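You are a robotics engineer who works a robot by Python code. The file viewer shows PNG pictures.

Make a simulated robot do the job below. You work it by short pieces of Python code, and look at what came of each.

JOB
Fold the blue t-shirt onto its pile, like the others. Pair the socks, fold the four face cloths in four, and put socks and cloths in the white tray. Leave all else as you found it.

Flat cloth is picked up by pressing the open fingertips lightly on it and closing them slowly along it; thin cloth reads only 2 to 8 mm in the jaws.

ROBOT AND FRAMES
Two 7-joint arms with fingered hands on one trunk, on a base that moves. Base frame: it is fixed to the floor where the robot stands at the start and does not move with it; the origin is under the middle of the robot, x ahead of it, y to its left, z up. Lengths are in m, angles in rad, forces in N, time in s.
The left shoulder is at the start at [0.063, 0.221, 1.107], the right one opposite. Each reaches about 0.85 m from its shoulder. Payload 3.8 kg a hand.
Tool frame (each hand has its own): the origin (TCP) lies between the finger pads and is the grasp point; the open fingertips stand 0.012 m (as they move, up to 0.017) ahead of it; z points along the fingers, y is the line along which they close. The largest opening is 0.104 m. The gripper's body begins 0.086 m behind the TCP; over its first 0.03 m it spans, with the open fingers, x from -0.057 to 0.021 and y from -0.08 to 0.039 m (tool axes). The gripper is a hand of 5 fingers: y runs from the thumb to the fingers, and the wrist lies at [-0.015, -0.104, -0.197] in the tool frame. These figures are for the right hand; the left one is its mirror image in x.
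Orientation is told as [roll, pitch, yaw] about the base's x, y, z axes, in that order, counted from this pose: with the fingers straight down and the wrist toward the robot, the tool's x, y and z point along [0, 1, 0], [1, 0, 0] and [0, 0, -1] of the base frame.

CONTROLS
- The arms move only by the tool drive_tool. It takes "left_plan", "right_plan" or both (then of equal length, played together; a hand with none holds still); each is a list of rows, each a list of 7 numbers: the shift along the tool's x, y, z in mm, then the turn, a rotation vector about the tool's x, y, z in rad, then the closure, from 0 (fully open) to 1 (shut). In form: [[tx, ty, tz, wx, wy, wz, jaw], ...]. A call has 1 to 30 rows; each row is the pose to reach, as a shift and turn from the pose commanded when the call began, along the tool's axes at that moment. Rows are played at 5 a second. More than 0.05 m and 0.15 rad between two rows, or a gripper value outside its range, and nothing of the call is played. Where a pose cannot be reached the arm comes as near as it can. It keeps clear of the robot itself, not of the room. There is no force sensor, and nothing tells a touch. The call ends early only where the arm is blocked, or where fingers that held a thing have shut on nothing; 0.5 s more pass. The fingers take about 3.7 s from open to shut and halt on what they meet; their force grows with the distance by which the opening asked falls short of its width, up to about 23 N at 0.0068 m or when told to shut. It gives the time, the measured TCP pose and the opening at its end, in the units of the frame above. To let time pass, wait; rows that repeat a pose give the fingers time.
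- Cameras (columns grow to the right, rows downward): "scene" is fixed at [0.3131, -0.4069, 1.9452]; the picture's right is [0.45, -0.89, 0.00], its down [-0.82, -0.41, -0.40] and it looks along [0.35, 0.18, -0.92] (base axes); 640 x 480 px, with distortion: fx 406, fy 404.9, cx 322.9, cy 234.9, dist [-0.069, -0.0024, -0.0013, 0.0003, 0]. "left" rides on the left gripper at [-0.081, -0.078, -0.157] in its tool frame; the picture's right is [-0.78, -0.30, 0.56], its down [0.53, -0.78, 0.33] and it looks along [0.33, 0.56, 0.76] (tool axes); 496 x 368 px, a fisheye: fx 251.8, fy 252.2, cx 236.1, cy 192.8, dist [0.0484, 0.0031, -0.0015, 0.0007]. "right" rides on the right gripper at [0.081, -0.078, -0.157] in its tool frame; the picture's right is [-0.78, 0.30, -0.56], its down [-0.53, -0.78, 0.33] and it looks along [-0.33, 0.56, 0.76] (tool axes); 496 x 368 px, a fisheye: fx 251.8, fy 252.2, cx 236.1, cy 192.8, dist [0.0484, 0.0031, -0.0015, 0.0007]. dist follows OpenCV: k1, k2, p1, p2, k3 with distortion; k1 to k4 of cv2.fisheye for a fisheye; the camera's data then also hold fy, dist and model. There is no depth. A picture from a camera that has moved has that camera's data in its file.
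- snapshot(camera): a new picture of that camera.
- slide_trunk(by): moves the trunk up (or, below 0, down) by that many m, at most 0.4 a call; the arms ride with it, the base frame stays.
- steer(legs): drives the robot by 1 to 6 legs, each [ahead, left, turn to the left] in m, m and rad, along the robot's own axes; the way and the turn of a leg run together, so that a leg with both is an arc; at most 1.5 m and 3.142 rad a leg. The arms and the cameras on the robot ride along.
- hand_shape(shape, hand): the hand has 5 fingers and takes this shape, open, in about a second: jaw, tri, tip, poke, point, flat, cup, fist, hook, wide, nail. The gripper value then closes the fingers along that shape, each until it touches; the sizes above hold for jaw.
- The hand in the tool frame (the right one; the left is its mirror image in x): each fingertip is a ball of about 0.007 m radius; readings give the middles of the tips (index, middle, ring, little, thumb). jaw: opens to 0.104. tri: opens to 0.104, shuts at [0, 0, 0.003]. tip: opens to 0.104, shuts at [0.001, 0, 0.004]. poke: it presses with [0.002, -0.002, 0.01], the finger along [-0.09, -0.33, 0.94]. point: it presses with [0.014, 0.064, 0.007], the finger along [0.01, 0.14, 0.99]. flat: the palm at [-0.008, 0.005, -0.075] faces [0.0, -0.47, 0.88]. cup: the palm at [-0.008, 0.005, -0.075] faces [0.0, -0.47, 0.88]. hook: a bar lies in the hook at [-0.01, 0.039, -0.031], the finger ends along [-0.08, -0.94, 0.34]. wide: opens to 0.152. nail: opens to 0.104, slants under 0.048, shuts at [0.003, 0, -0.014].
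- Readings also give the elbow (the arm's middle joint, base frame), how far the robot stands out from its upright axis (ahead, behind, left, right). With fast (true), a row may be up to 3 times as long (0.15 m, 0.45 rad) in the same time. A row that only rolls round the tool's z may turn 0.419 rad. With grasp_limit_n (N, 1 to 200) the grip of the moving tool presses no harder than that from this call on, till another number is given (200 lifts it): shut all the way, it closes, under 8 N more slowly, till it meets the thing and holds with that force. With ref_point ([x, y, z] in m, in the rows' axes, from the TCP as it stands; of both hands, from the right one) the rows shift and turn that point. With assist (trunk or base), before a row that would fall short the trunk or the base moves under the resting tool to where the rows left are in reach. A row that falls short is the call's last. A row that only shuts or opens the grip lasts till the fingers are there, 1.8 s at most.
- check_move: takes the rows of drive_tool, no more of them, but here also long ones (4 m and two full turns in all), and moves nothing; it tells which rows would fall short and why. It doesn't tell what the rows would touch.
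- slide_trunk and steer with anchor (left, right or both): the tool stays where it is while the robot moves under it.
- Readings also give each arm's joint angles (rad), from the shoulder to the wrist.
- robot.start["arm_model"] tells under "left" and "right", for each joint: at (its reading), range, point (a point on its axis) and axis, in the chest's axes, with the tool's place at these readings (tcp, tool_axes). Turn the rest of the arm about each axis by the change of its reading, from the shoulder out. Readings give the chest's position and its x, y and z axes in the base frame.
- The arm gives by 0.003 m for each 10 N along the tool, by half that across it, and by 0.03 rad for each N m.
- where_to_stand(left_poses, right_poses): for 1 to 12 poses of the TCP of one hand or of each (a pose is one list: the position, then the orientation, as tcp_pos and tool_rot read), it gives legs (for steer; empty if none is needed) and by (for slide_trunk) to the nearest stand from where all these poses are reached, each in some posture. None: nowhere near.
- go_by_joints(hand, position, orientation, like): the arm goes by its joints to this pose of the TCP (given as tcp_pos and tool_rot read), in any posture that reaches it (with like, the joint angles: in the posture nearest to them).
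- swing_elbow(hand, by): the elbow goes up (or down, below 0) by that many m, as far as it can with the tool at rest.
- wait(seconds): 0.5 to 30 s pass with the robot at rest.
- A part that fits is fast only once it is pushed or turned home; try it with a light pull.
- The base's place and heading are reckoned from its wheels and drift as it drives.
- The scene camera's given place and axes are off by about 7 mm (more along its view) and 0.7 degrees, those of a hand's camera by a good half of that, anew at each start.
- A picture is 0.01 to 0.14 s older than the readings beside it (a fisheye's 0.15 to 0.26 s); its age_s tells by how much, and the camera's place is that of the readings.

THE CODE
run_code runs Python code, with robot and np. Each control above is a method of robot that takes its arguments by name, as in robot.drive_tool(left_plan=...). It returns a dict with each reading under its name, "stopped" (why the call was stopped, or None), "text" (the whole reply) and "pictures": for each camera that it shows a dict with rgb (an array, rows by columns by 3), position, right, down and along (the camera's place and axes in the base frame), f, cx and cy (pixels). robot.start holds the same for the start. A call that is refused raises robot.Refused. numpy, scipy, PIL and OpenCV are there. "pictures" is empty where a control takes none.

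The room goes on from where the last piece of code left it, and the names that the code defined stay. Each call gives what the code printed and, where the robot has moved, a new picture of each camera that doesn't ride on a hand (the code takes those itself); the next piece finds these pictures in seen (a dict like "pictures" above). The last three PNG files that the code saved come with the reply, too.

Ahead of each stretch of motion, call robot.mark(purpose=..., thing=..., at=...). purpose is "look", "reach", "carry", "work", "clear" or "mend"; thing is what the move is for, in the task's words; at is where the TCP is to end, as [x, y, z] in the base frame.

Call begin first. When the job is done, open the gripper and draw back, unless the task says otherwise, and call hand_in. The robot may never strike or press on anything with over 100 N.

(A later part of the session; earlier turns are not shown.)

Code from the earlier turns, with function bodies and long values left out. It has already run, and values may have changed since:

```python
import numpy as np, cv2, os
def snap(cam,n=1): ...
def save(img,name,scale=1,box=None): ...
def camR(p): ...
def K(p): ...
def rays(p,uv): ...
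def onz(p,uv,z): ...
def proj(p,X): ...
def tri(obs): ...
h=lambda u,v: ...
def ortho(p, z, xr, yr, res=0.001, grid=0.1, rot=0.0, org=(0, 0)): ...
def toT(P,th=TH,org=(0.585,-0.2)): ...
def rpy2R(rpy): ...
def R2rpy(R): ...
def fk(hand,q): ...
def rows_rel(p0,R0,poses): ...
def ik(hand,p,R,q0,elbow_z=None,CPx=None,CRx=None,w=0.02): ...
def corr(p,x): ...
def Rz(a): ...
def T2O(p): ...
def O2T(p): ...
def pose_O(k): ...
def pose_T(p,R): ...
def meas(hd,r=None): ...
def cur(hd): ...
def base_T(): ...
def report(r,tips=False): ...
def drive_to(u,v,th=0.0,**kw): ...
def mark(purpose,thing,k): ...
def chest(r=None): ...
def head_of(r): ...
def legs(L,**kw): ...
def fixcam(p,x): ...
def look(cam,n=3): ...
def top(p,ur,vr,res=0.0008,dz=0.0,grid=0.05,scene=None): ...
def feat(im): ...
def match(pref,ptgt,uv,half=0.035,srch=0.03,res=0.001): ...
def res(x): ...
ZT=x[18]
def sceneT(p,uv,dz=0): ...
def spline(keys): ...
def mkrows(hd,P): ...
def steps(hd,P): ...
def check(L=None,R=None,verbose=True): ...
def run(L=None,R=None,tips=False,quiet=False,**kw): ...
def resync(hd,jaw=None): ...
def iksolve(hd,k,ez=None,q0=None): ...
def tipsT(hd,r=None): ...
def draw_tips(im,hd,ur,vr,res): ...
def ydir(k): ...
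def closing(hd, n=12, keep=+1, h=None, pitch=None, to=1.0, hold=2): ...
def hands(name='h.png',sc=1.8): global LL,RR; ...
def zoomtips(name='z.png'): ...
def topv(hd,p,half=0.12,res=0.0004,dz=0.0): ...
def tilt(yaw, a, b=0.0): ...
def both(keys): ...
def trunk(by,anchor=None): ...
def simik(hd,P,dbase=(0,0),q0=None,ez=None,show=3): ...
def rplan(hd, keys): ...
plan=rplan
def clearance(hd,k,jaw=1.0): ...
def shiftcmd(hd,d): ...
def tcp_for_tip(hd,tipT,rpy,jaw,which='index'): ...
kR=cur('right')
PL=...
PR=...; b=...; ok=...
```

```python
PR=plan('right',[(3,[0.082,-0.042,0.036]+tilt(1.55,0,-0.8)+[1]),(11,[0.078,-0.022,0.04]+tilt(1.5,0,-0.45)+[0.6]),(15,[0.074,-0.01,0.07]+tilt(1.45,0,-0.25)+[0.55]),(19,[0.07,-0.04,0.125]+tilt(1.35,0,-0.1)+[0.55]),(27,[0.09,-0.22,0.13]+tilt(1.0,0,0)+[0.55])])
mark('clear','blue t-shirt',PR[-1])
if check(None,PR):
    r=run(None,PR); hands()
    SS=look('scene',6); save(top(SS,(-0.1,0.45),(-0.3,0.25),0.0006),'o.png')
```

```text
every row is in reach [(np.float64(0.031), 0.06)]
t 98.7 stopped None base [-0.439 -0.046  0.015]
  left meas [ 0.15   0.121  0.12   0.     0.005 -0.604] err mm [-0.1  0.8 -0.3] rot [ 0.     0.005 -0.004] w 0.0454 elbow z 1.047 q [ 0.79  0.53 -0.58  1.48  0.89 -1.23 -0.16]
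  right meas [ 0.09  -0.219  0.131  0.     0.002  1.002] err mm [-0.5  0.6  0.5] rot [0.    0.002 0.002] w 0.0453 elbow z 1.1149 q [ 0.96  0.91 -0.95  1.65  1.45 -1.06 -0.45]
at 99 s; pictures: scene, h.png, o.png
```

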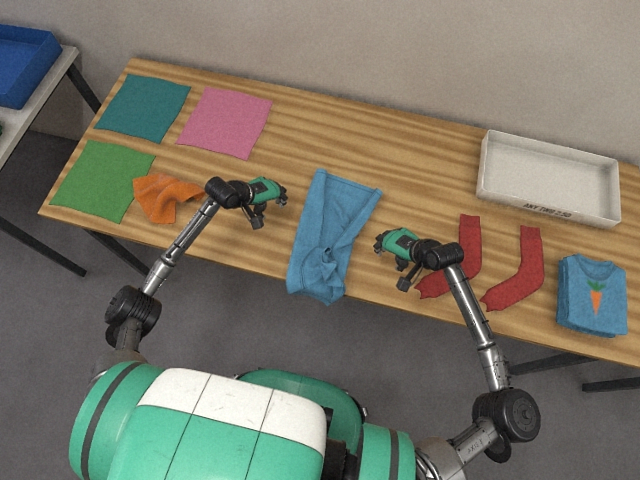

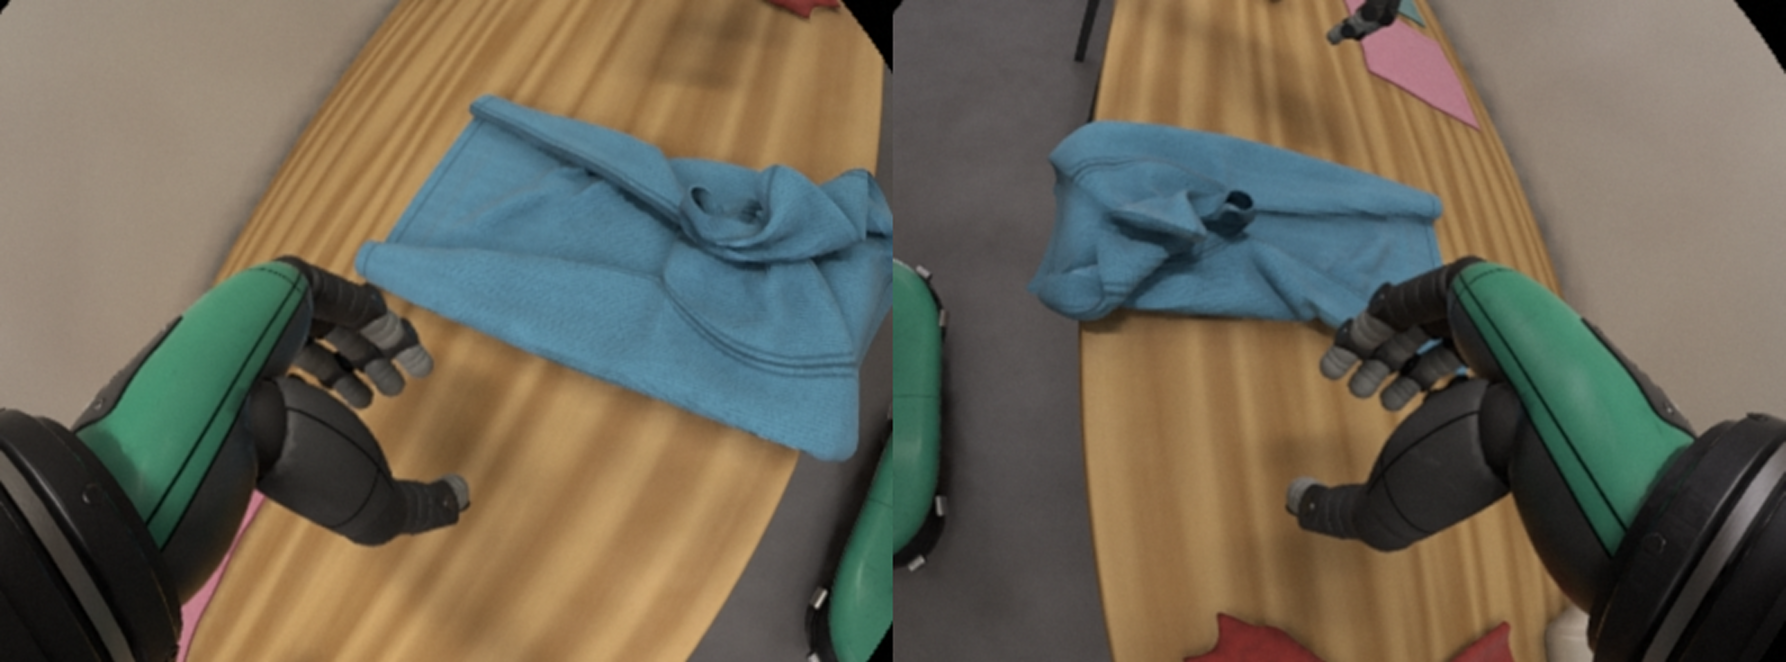

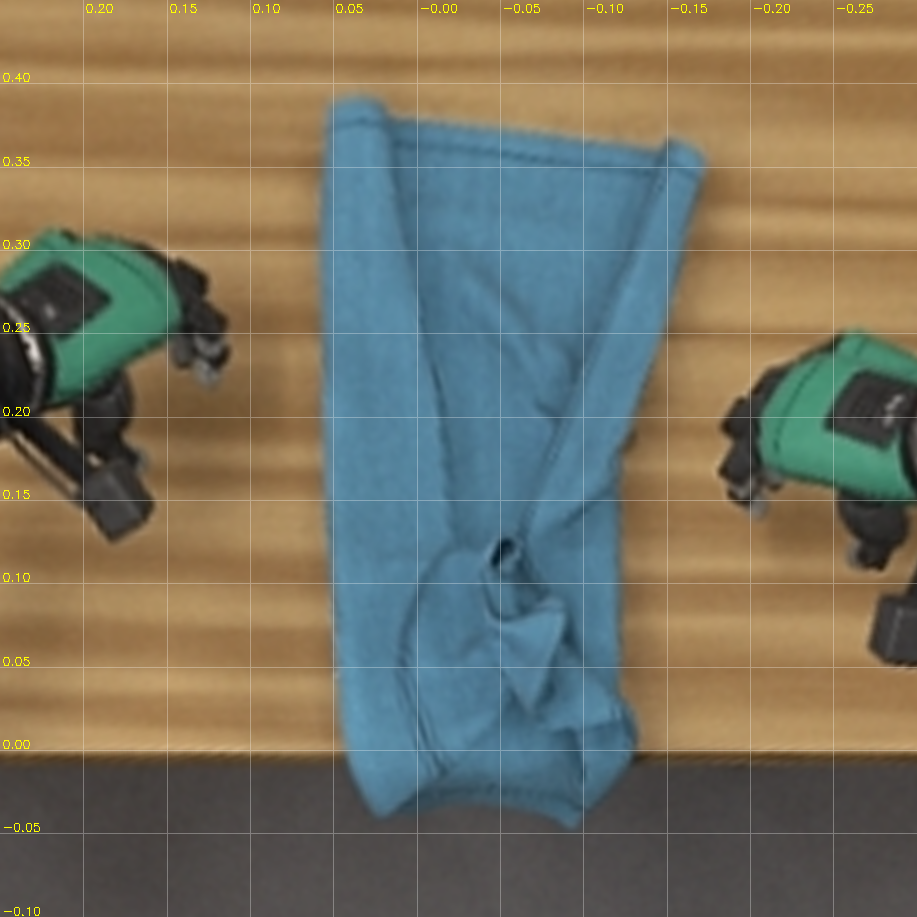

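```python
def crop(p,box,sc,step=10):
    im=cv2.resize(p['rgb'][box[1]:box[3],box[0]:box[2]],None,fx=sc,fy=sc,interpolation=cv2.INTER_CUBIC)
    im=np.clip((im.astype(float)-20)*1.35,0,255).astype(np.uint8)
    for x in range(-(-box[0]//step)*step,box[2],step):
        X=int((x-box[0]+.5)*sc); cv2.line(im,(X,0),(X,8),(255,255,0),1); cv2.putText(im,str(x),(X-12,20),0,0.38,(255,255,0),1)
    for y in range(-(-box[1]//step)*step,box[3],step):
        Y=int((y-box[1]+.5)*sc); cv2.line(im,(0,Y),(8,Y),(255,255,0),1); cv2.putText(im,str(y),(10,Y+4),0,0.38,(255,255,0),1)
    return im
LL=look('left',8);RR=look('right',8)
save(np.hstack([crop(LL,(366,70,496,190),7),crop(RR,(70,65,210,185),7)]),'z.png')
save(crop(SS,(295,235,360,310),12,5),'z2.png')
```

```text
at 99 s; pictures: z.png, z2.png
```

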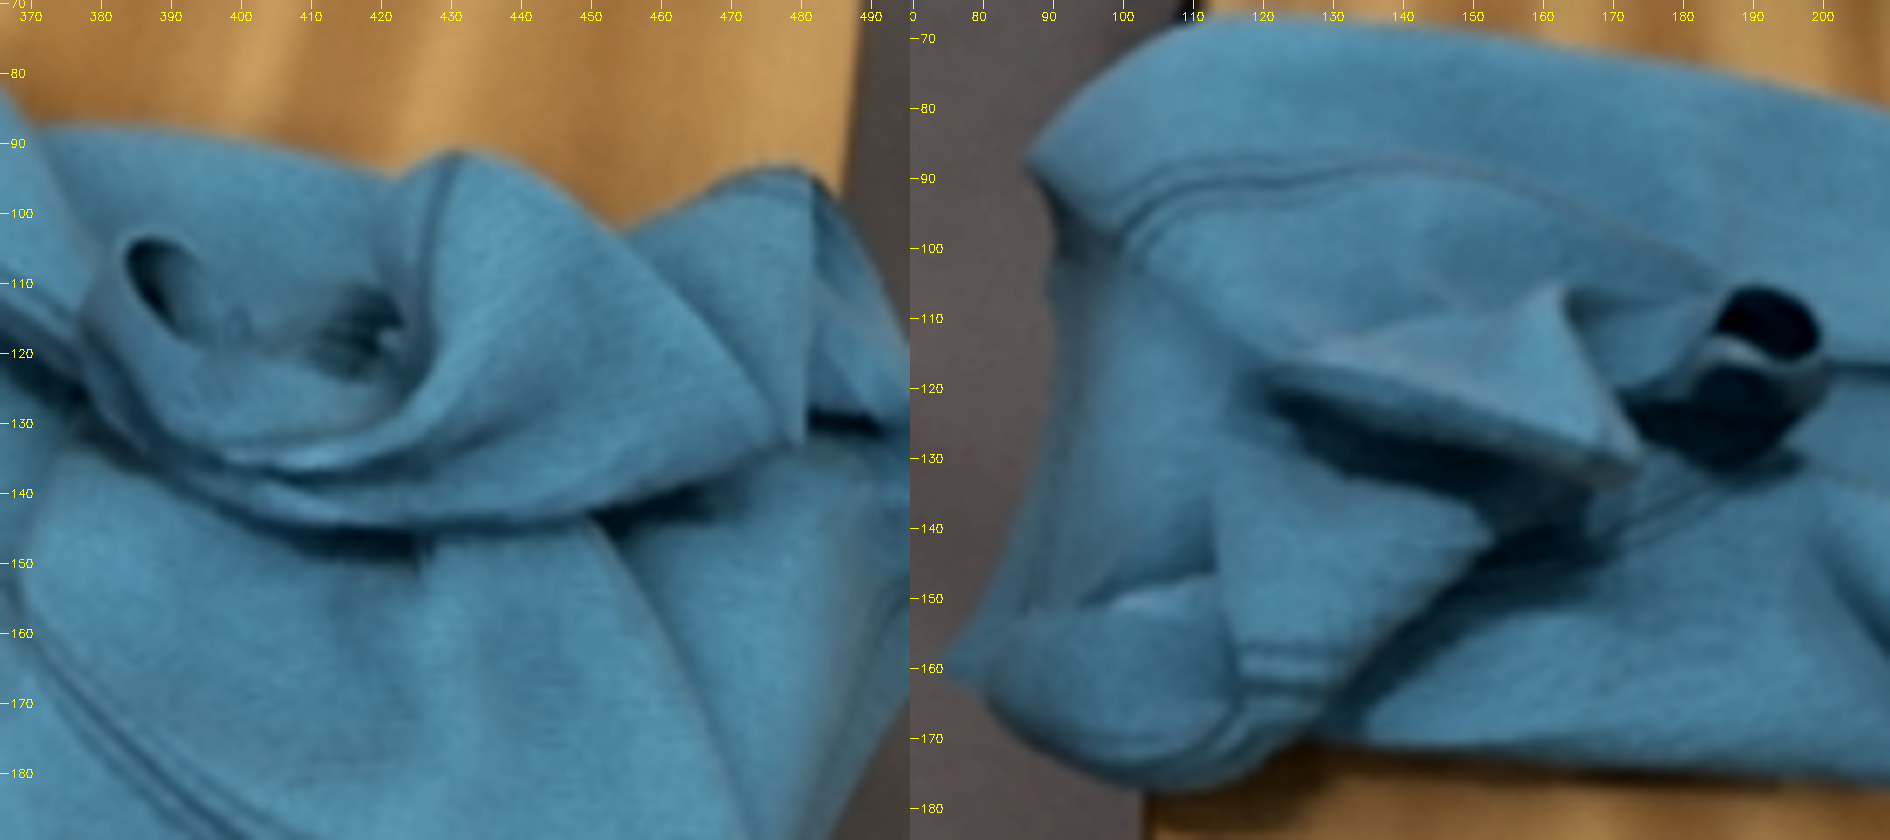

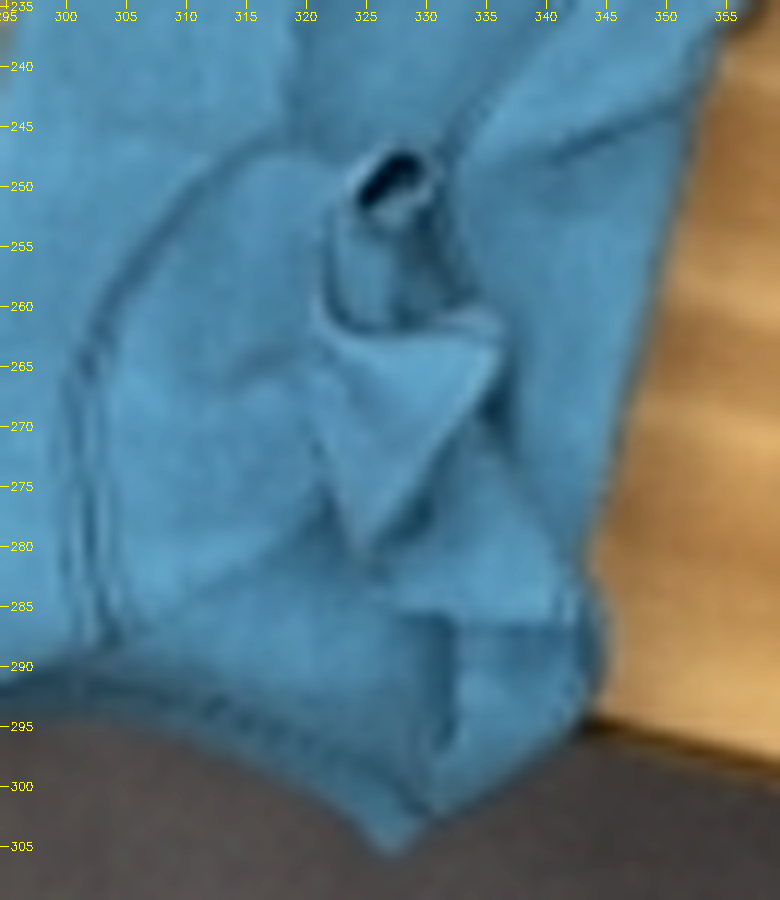

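```python
def triT(obs):
    X,e=tri(obs); return (O2T(X)-[0,0,ZT]).round(4),e
print('tip',triT([(LL,(429,92)),(RR,(173,131))]))
print('bend',triT([(LL,(424,129)),(RR,(162,106))]))
print('near corner',triT([(LL,(478,133)),(RR,(122,117))]))
print('lower corner',triT([(LL,(383,104)),(RR,(197,122))]))
print('shoulder',triT([(LL,(482,95)),(RR,(117,160))]))
print('left roll end',triT([(LL,(204,136)),(RR,(302,119))]))
def camT(p): return O2T(p['position'])-[0,0,ZT]
print(camT(LL),camT(RR))
save(np.hstack([crop(LL,(185,40,325,170),6),crop(RR,(200,80,340,210),6)]),'z.png')
```

```text
tip (array([ 0.073, -0.089,  0.061]), [0.0034, 0.0034])
bend (array([ 0.067, -0.049,  0.052]), [0.0015, 0.0015])
near corner (array([ 0.017, -0.068,  0.046]), [0.0047, 0.0047])
lower corner (array([ 0.113, -0.065,  0.053]), [0.0004, 0.0004])
shoulder (array([ 0.016, -0.12 ,  0.041]), [0.002, 0.002])
left roll end (array([0.382, 0.025, 0.02 ]), [0.0006, 0.0006])
[0.04  0.099 0.282] [-0.019 -0.242  0.285]
at 99 s; pictures: z.png
```

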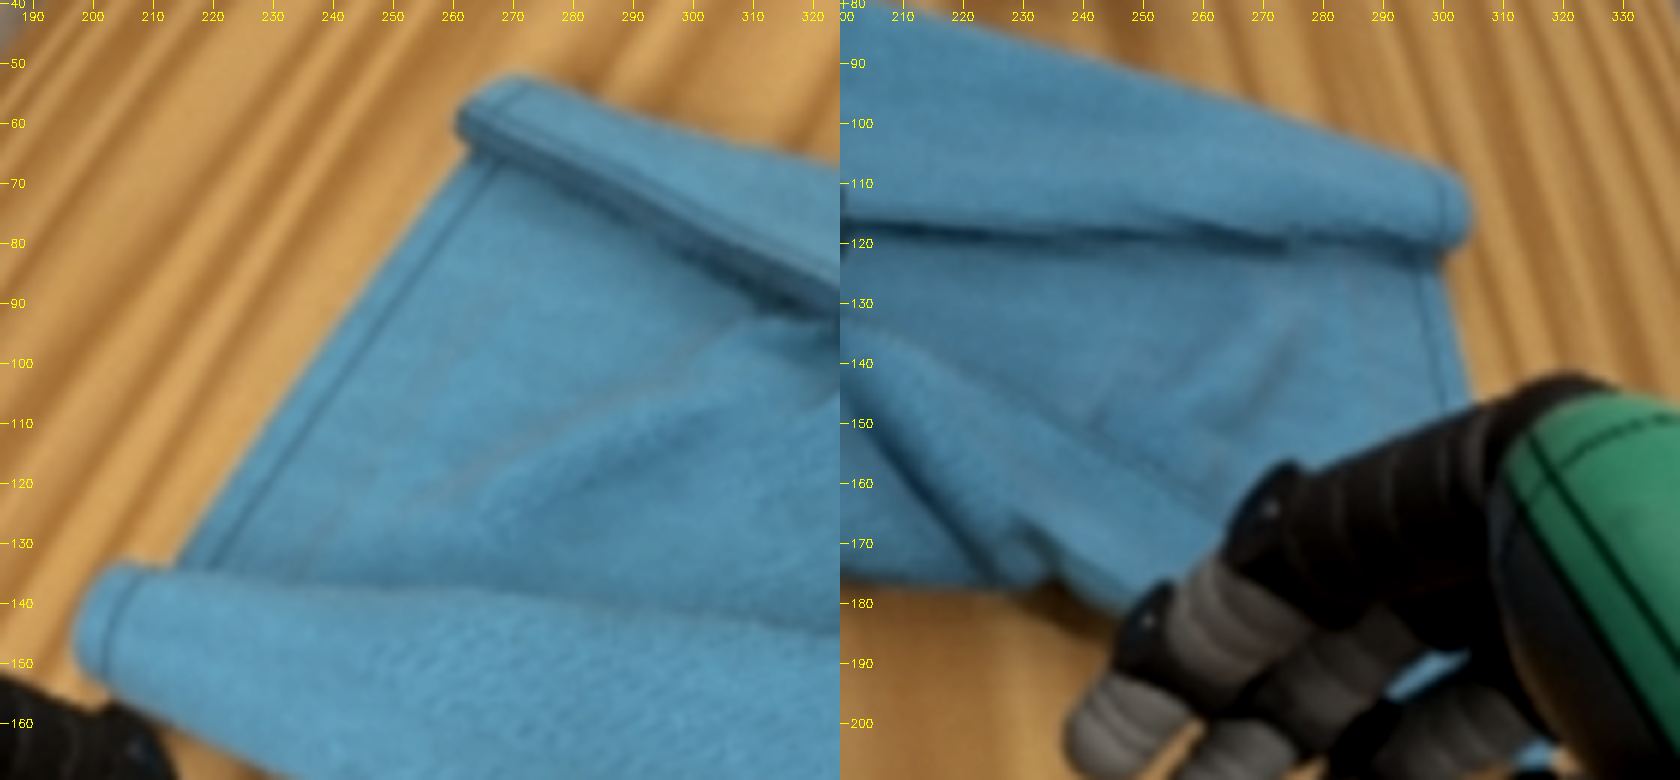

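```python
kR=[0.061,-0.081,0.05,0,0,0.3,0.55]
PR=plan('right',[(9,[0.061,-0.086,0.098,0,0,0.36,0.55]),(14,kR)])
PL=plan('left',[(14,[0.16,0.21,0.12,0,0,-0.8,0.55])])
mark('mend','blue t-shirt',kR)
if check(PL,PR):
    r=run(PL,PR); hands(); zoomtips()
```

```text
every row is in reach [(np.float64(0.01), 0.021), (np.float64(0.023), 0.101)]
t 102.1 stopped None base [-0.439 -0.046  0.015]
  left meas [ 0.16   0.211  0.12  -0.002  0.003 -0.796] err mm [-0.3  0.5 -0.4] rot [-0.002  0.003  0.004] w 0.0454 elbow z 1.067 q [ 0.84  0.62 -0.49  1.27  1.16 -1.27 -0.62]
  right meas [ 0.062 -0.081  0.05   0.     0.     0.302] err mm [ 0.6  0.2 -0.2] rot [0.    0.    0.002] w 0.0453 elbow z 1.0481 q [ 0.84  0.58 -1.15  1.79  0.46 -1.18  0.84]
at 102 s; pictures: scene, h.png, z.png
```

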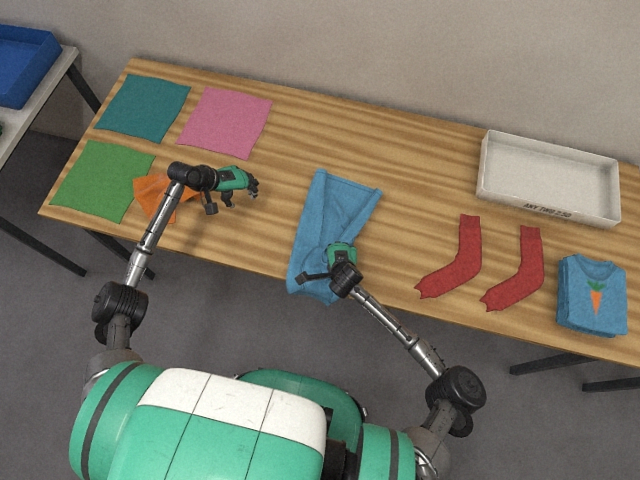

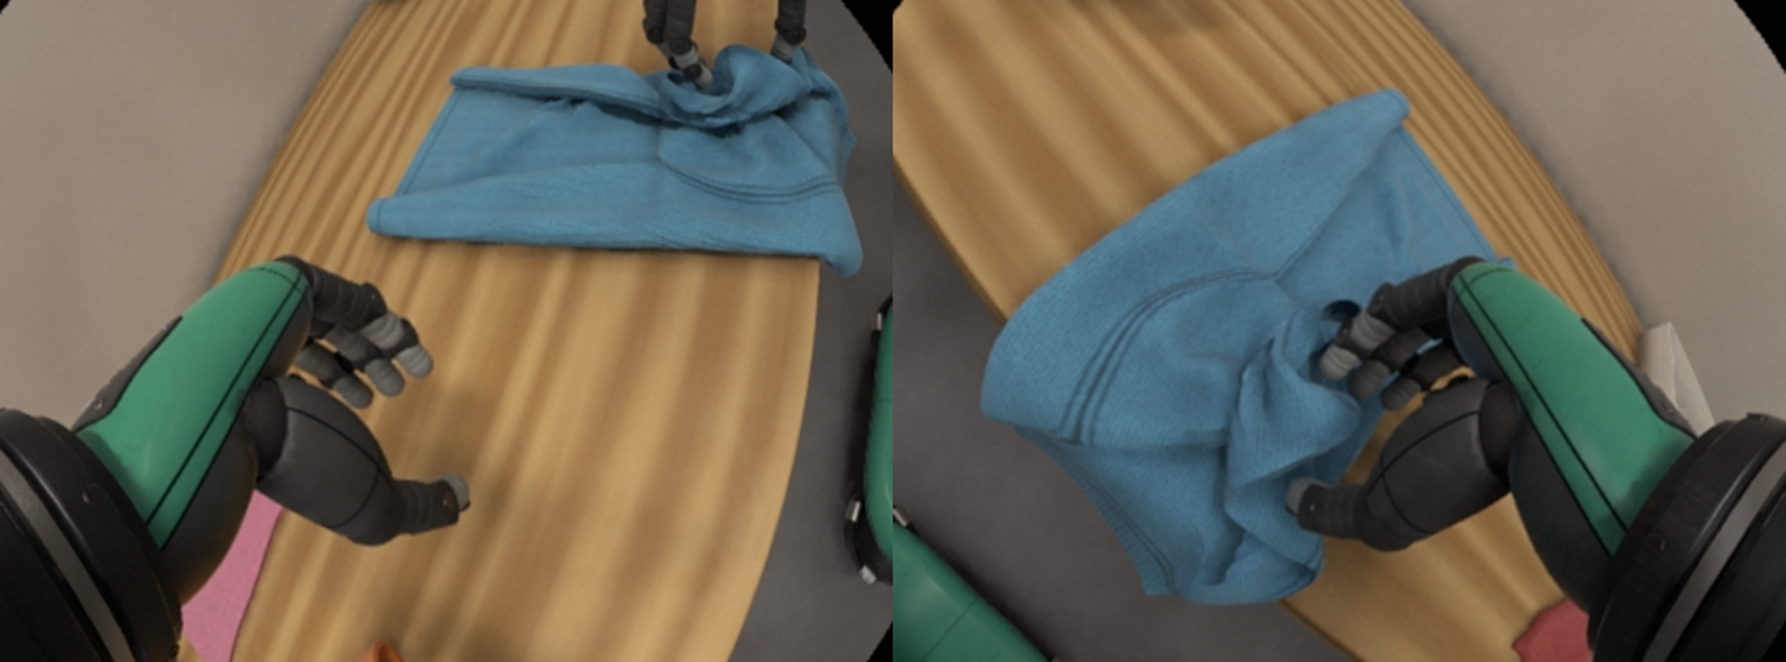

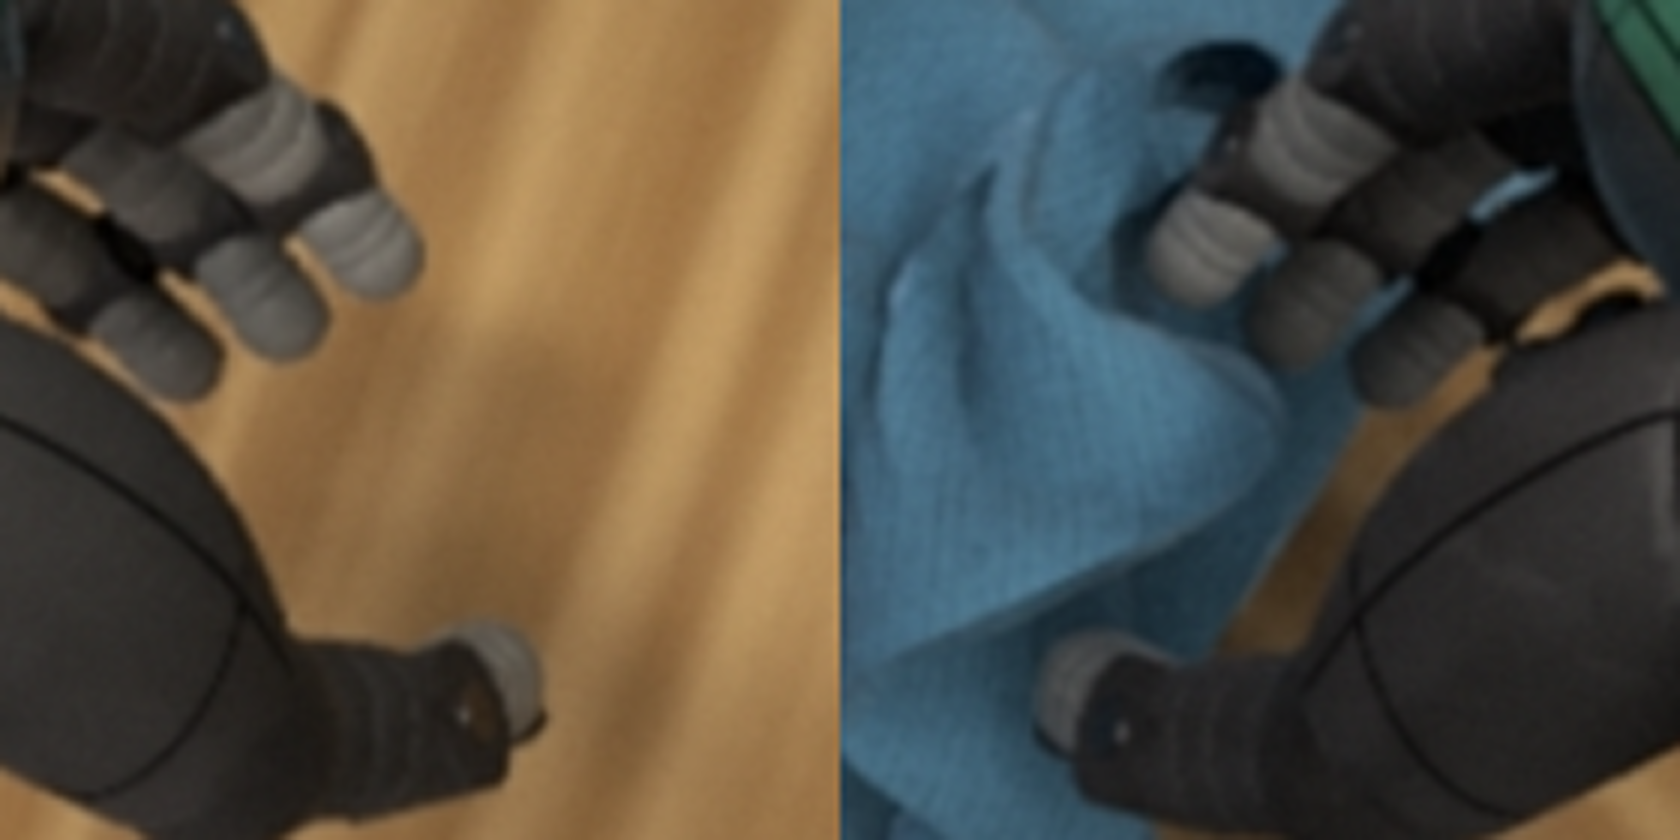

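```python
k=cur('right'); k2=k.copy(); k2[1]+=0.005; k2[2]-=0.001; k2[6]=1
r=run(None,plan('right',[(11,k2),(13,k2)]))
if r['right_width']>0.003:
    PR=plan('right',[(6,[0.062,-0.035,0.066]+tilt(0.25,0,-0.35)+[1]),(13,[0.064,0.006,0.04]+tilt(0.15,0,-0.8)+[1])])
    print(clearance('right',PR[-1]))
    if check(None,PR): r=run(None,PR)
hands(); SS=look('scene',6); save(top(SS,(-0.1,0.45),(-0.3,0.25),0.0006),'o.png')
```

```text
t 105.6 stopped None base [-0.439 -0.046  0.015]
  left meas [ 0.16   0.211  0.12  -0.002  0.003 -0.796] err mm [-0.3  0.5 -0.4] rot [-0.002  0.003  0.004] w 0.0454 elbow z 1.067 q [ 0.84  0.62 -0.49  1.27  1.16 -1.27 -0.62]
  right meas [ 0.061 -0.076  0.05   0.     0.     0.302] err mm [-0.3  0.3  0.5] rot [0.    0.    0.002] w 0.0091 elbow z 1.047 q [ 0.84  0.56 -1.15  1.79  0.45 -1.18  0.84]
[0.025 0.031 0.052 0.03  0.047 0.088 0.053 0.077 0.074 0.099 0.078 0.147 0.118]
every row is in reach [(np.float64(0.01), 0.087)]
t 108.5 stopped None base [-0.439 -0.046  0.015]
  left meas [ 0.16   0.211  0.12  -0.002  0.003 -0.796] err mm [ 0.   0.9 -0.1] rot [-0.002  0.003  0.004] w 0.0454 elbow z 1.068 q [ 0.84  0.61 -0.49  1.26  1.16 -1.27 -0.62]
  right meas [ 0.064  0.007  0.041 -0.796  0.105  0.106] err mm [-0.1  0.5  0.6] rot [-0.002 -0.002  0.001] w 0.0062 elbow z 1.0859 q [ 1.11 -0.25 -1.58  0.91  0.25 -1.71  0.83]
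at 109 s; pictures: scene, h.png, o.png
```

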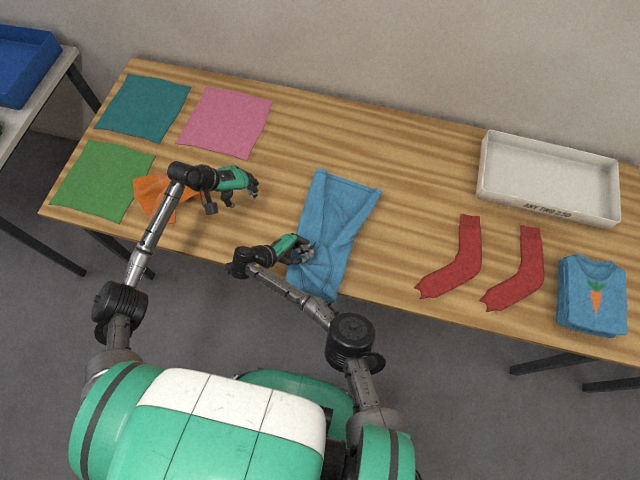

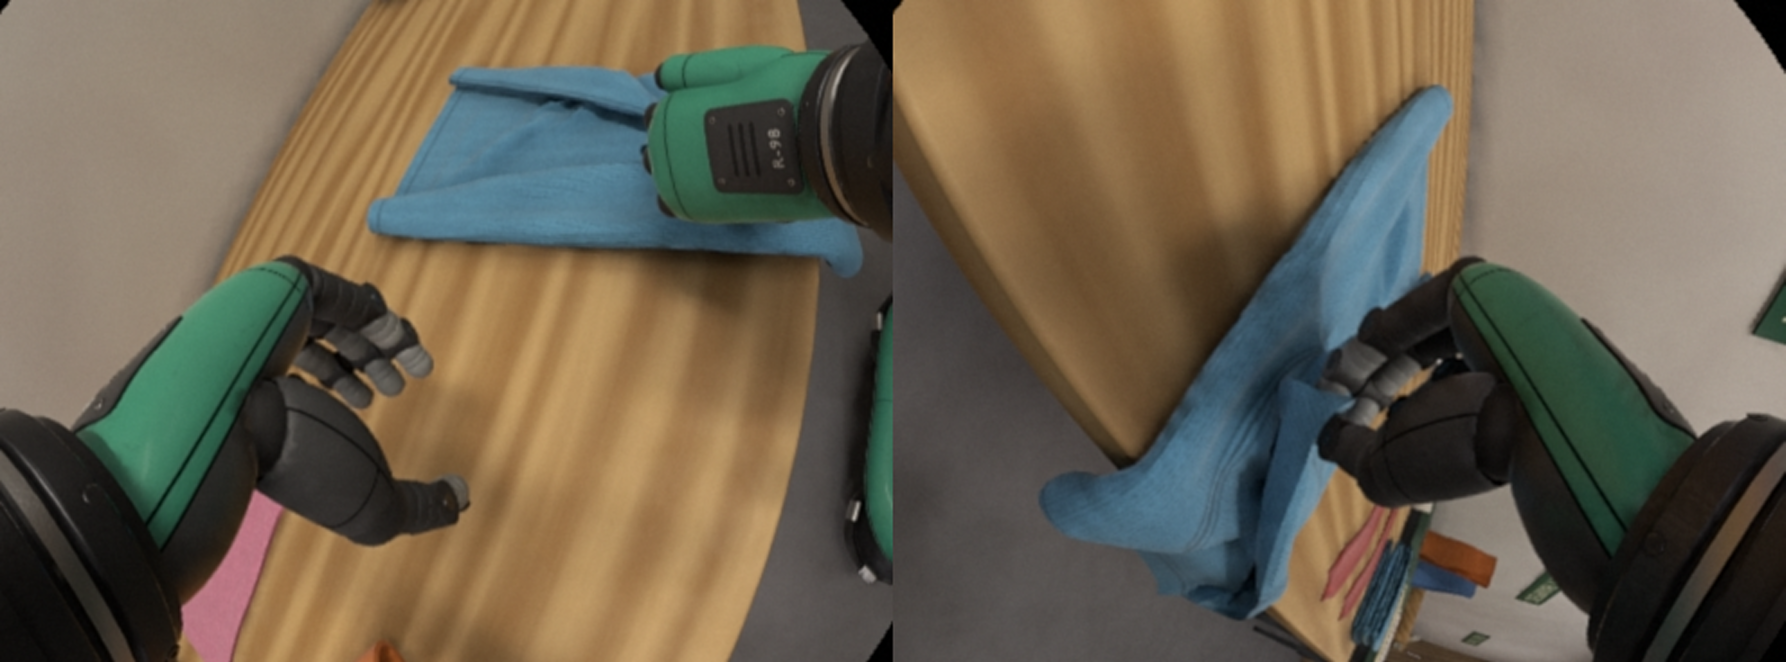

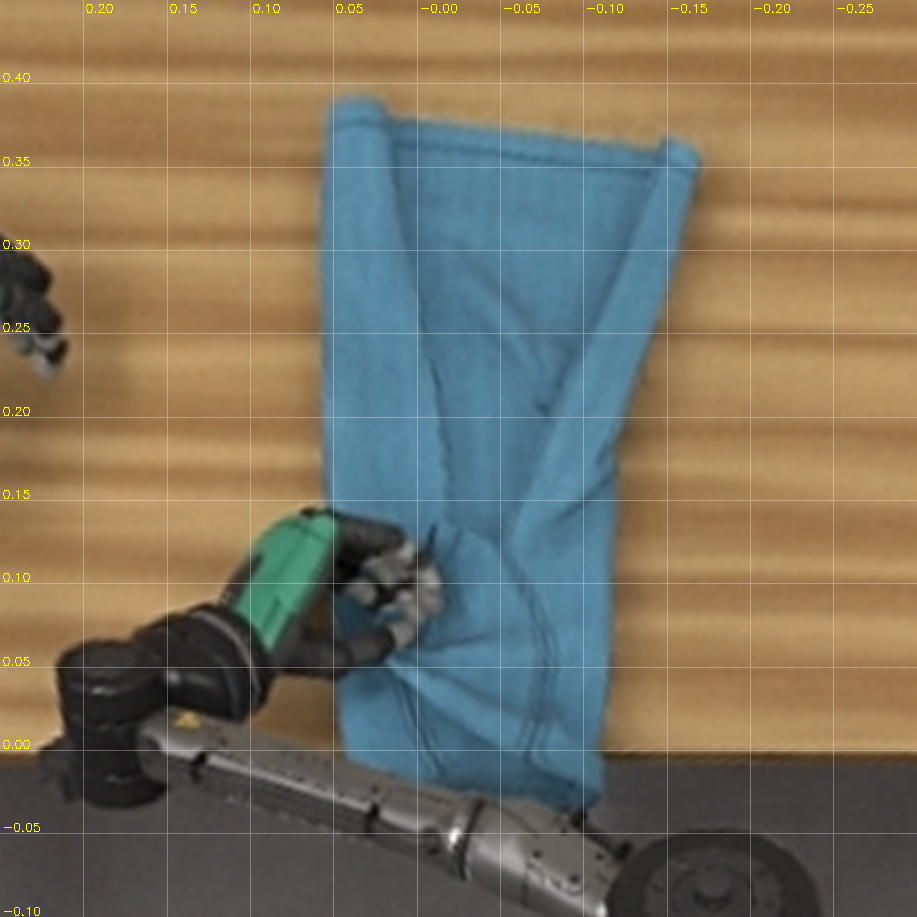

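```python
PR=plan('right',[(2,[0.064,0.008,0.033]+tilt(0.15,0,-0.8)+[1]),(9,[0.064,0.014,0.033]+tilt(0.15,0,-0.8)+[0.62]),(13,[0.066,0.03,0.085]+tilt(0.25,0,-0.55)+[0.55]),(28,[0.145,-0.15,0.10]+tilt(1.2,0,0)+[0.55])])
mark('clear','blue t-shirt',PR[-1])
if check(None,PR):
    r=run(None,PR,quiet=True)
    SS=look('scene',6); save(top(SS,(-0.1,0.45),(-0.3,0.25),0.0006),'o.png')
    mark('reach','blue t-shirt',[0.335,-0.15,0.02])
    r=legs([[0.185,0,0]]); hands()
    save(np.hstack([top(LL,(0.1,0.5),(-0.28,0.12),0.0005),draw_tips(top(RR,(0.1,0.5),(-0.28,0.12),0.0005),'right',(0.1,0.5),(-0.28,0.12),0.0005)]),'o2.png')
```

```text
every row is in reach [(np.float64(0.02), 0.097)]
t 118.1 stopped None base [-0.261 -0.041  0.018]
  left meas [ 0.342  0.213  0.119 -0.003  0.005 -0.796] err mm [-0.5  0.5 -1.5] rot [-0.003  0.005  0.003] w 0.0454 elbow z 1.0668 q [ 0.84  0.61 -0.49  1.26  1.16 -1.27 -0.62]
  right meas [ 0.327 -0.147  0.099  0.    -0.002  1.204] err mm [-0.8  0.6 -0.7] rot [-0.    -0.002  0.003] w 0.0445 elbow z 1.1102 q [ 1.13  0.58 -1.09  1.22  1.54 -1.09 -0.76]
at 118 s; pictures: scene, o.png, h.png, o2.png
```

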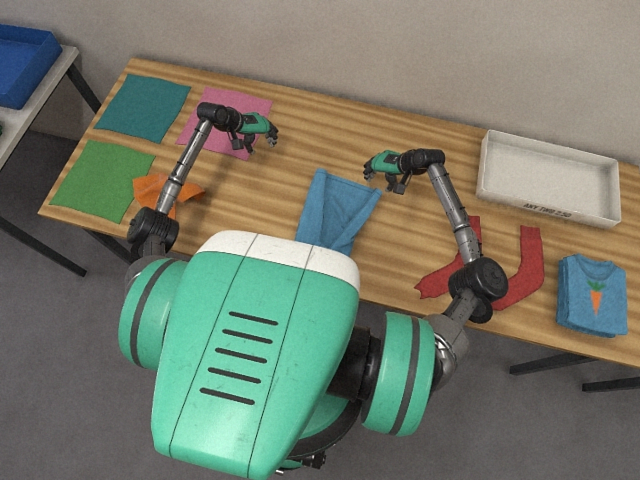

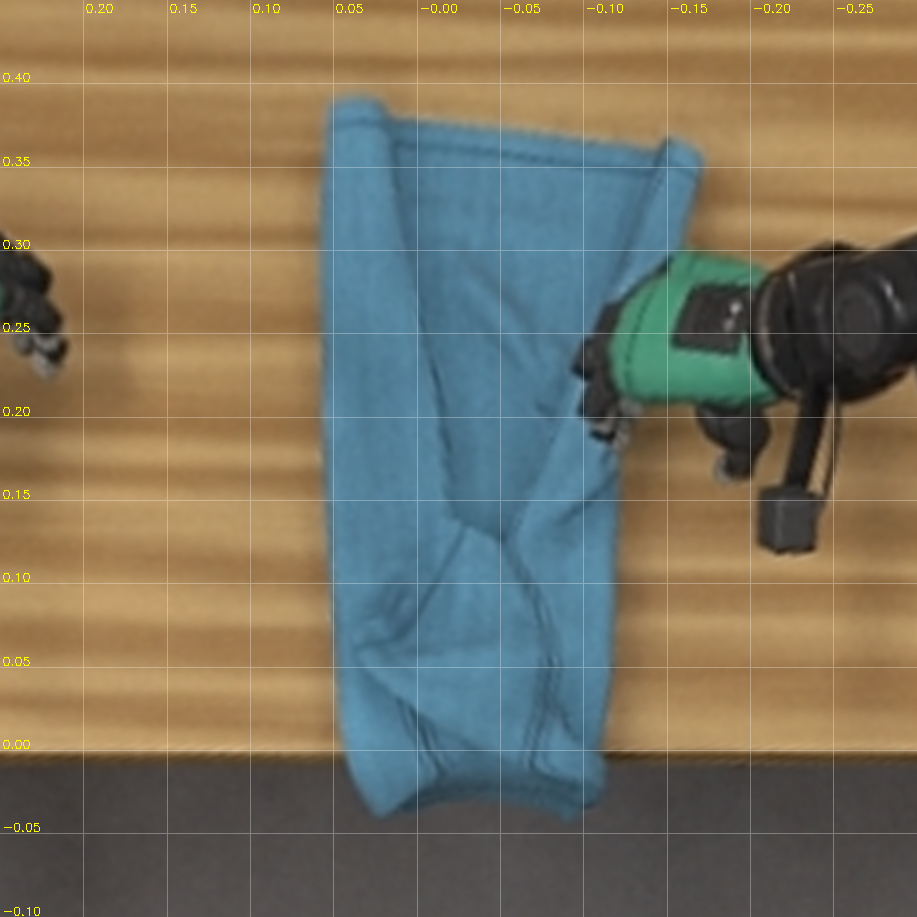

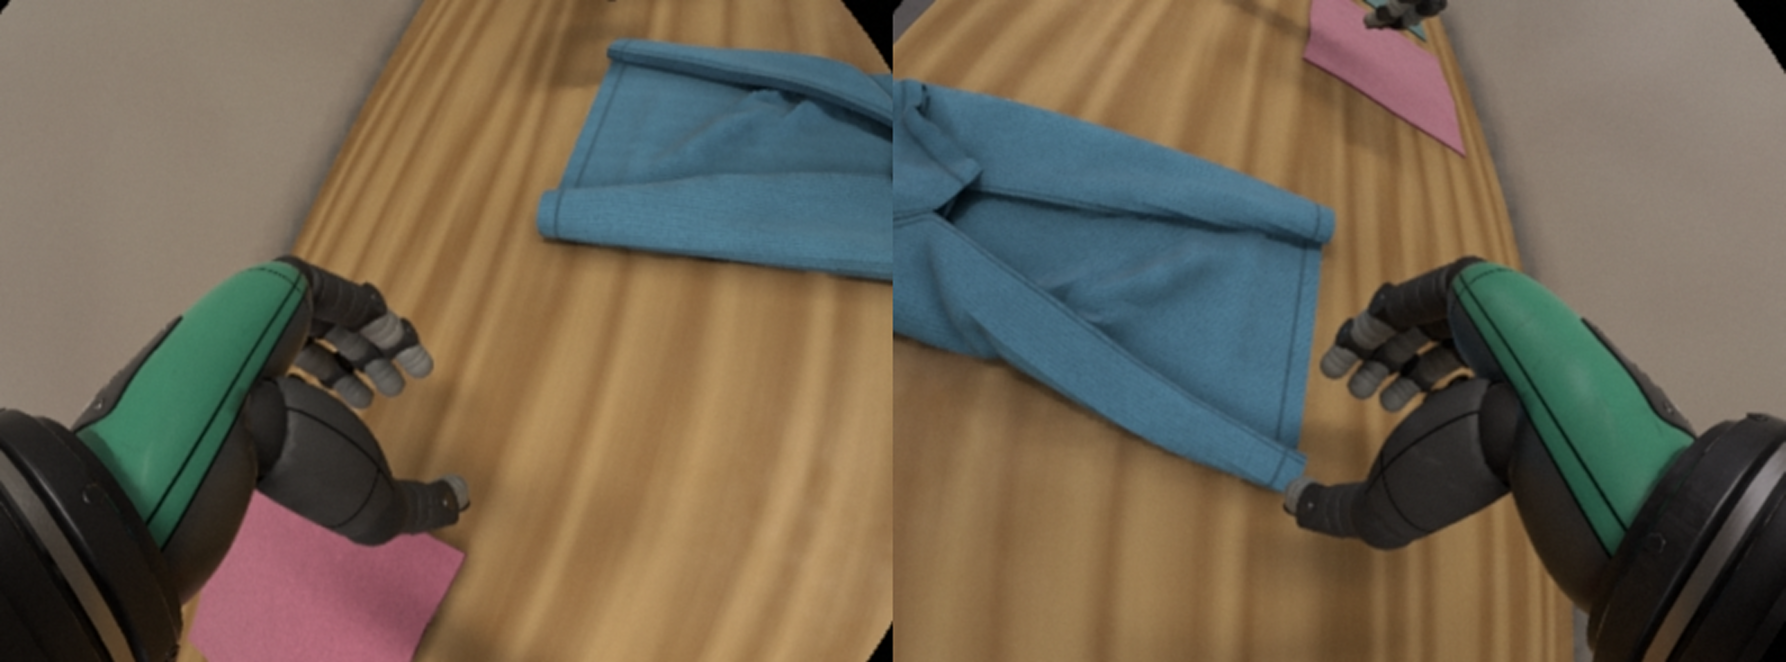

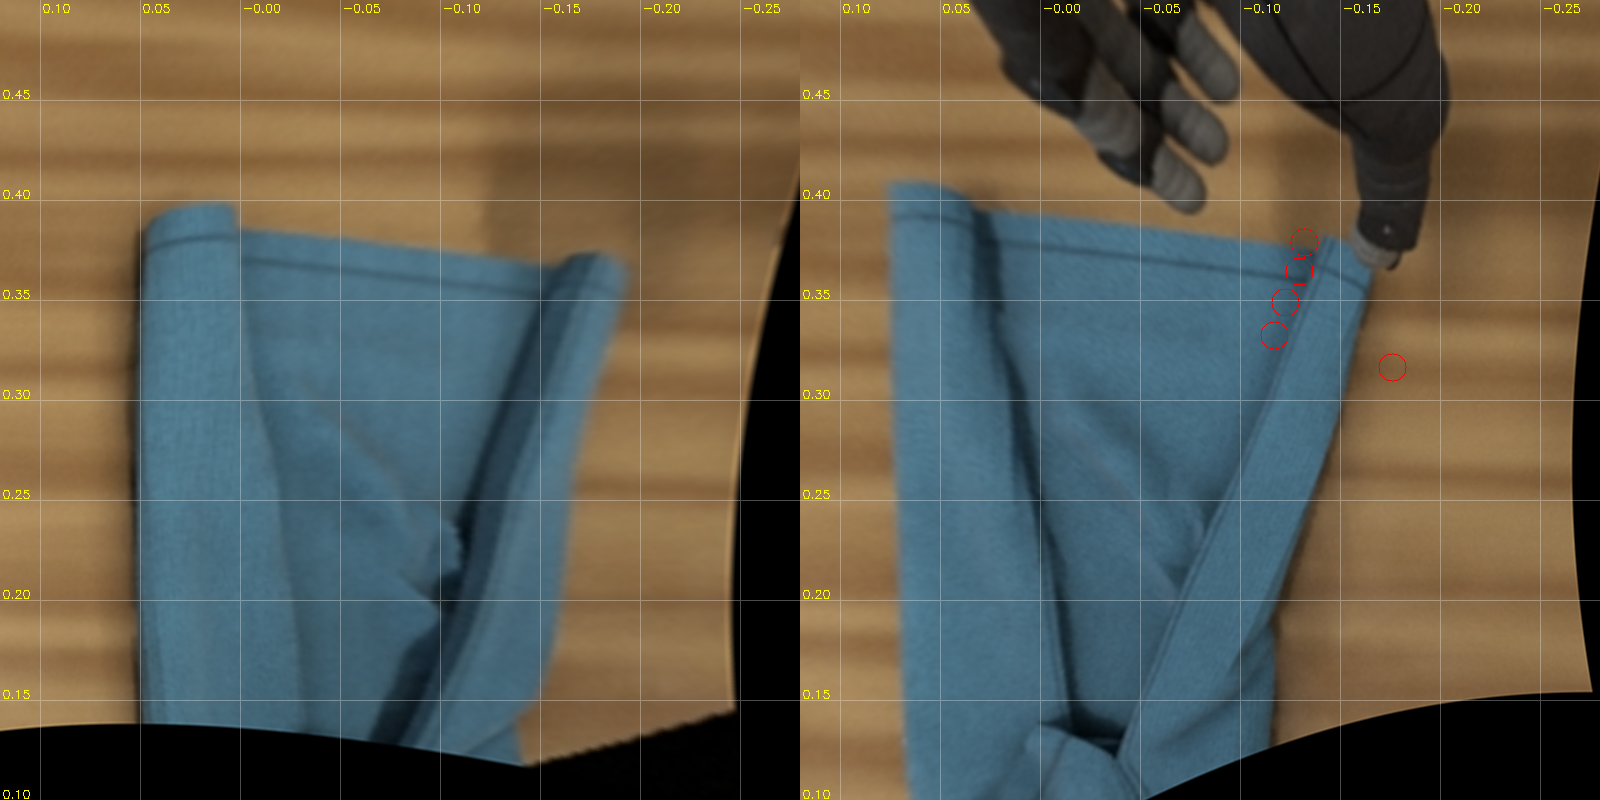

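```python
kR=[0.338,-0.146,0.0145,0,0,1.25,0.55]; k2=list(kR); k2[6]=1
r=run(None,plan('right',[(5,[0.337,-0.146,0.035,0,0,1.25,0.55]),(9,kR)]))
r=run(None,closing('right',11,0)); 
if r['right_width']>0.003:
    mark('work','blue t-shirt',[0.345,-0.072,0.024])
    PR=plan('right',[(5,[0.34,-0.125,0.05]+tilt(1.33,0,-0.12)+[1]),(10,[0.344,-0.085,0.046]+tilt(1.45,0,-0.42)+[1]),(14,[0.346,-0.068,0.026]+tilt(1.5,0,-0.6)+[1])])
    print(clearance('right',PR[-1]))
    if check(None,PR): r=run(None,PR)
hands(); SS=look('scene',6); save(top(SS,(-0.1,0.45),(-0.3,0.25),0.0006),'o.png')
```

```text
t 120.2 stopped None base [-0.261 -0.041  0.016]
  left meas [ 0.34   0.213  0.12  -0.002  0.003 -0.796] err mm [-2.7  0.7  0. ] rot [-0.002  0.003  0.003] w 0.0454 elbow z 1.067 q [ 0.84  0.61 -0.49  1.26  1.16 -1.27 -0.62]
  right meas [ 0.336 -0.145  0.015 -0.004 -0.007  1.255] err mm [-2.4  1.5  0.9] rot [-0.004 -0.007  0.005] w 0.0447 elbow z 1.082 q [ 1.04  0.43 -1.07  0.92  1.57 -1.02 -1.03]
t 123.7 stopped None base [-0.261 -0.041  0.018]
  left meas [ 0.34   0.213  0.12  -0.002  0.003 -0.796] err mm [-2.7  0.7 -0.1] rot [-0.002  0.003  0.003] w 0.0454 elbow z 1.067 q [ 0.84  0.61 -0.49  1.26  1.16 -1.27 -0.62]
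  right meas [ 0.336 -0.145  0.016 -0.004 -0.007  1.255] err mm [-2.4  1.5  1.1] rot [-0.004 -0.007  0.005] w 0.0098 elbow z 1.082 q [ 1.04  0.43 -1.07  0.93  1.57 -1.02 -1.03]
[0.012 0.02  0.016 0.015 0.031 0.033 0.059 0.097 0.065 0.066 0.171 0.193 0.145]
right hand would fall short: row 12, 13, 14 (row 12: the arm is stretched; short by 0.006 m and 0.035 rad; the last pose is in reach with the trunk moved by -0.15 m; with assist the robot looks for a place from which the rows are in reach) [(np.float64(0.012), 0.073)]
at 124 s; pictures: scene, h.png, o.png
```

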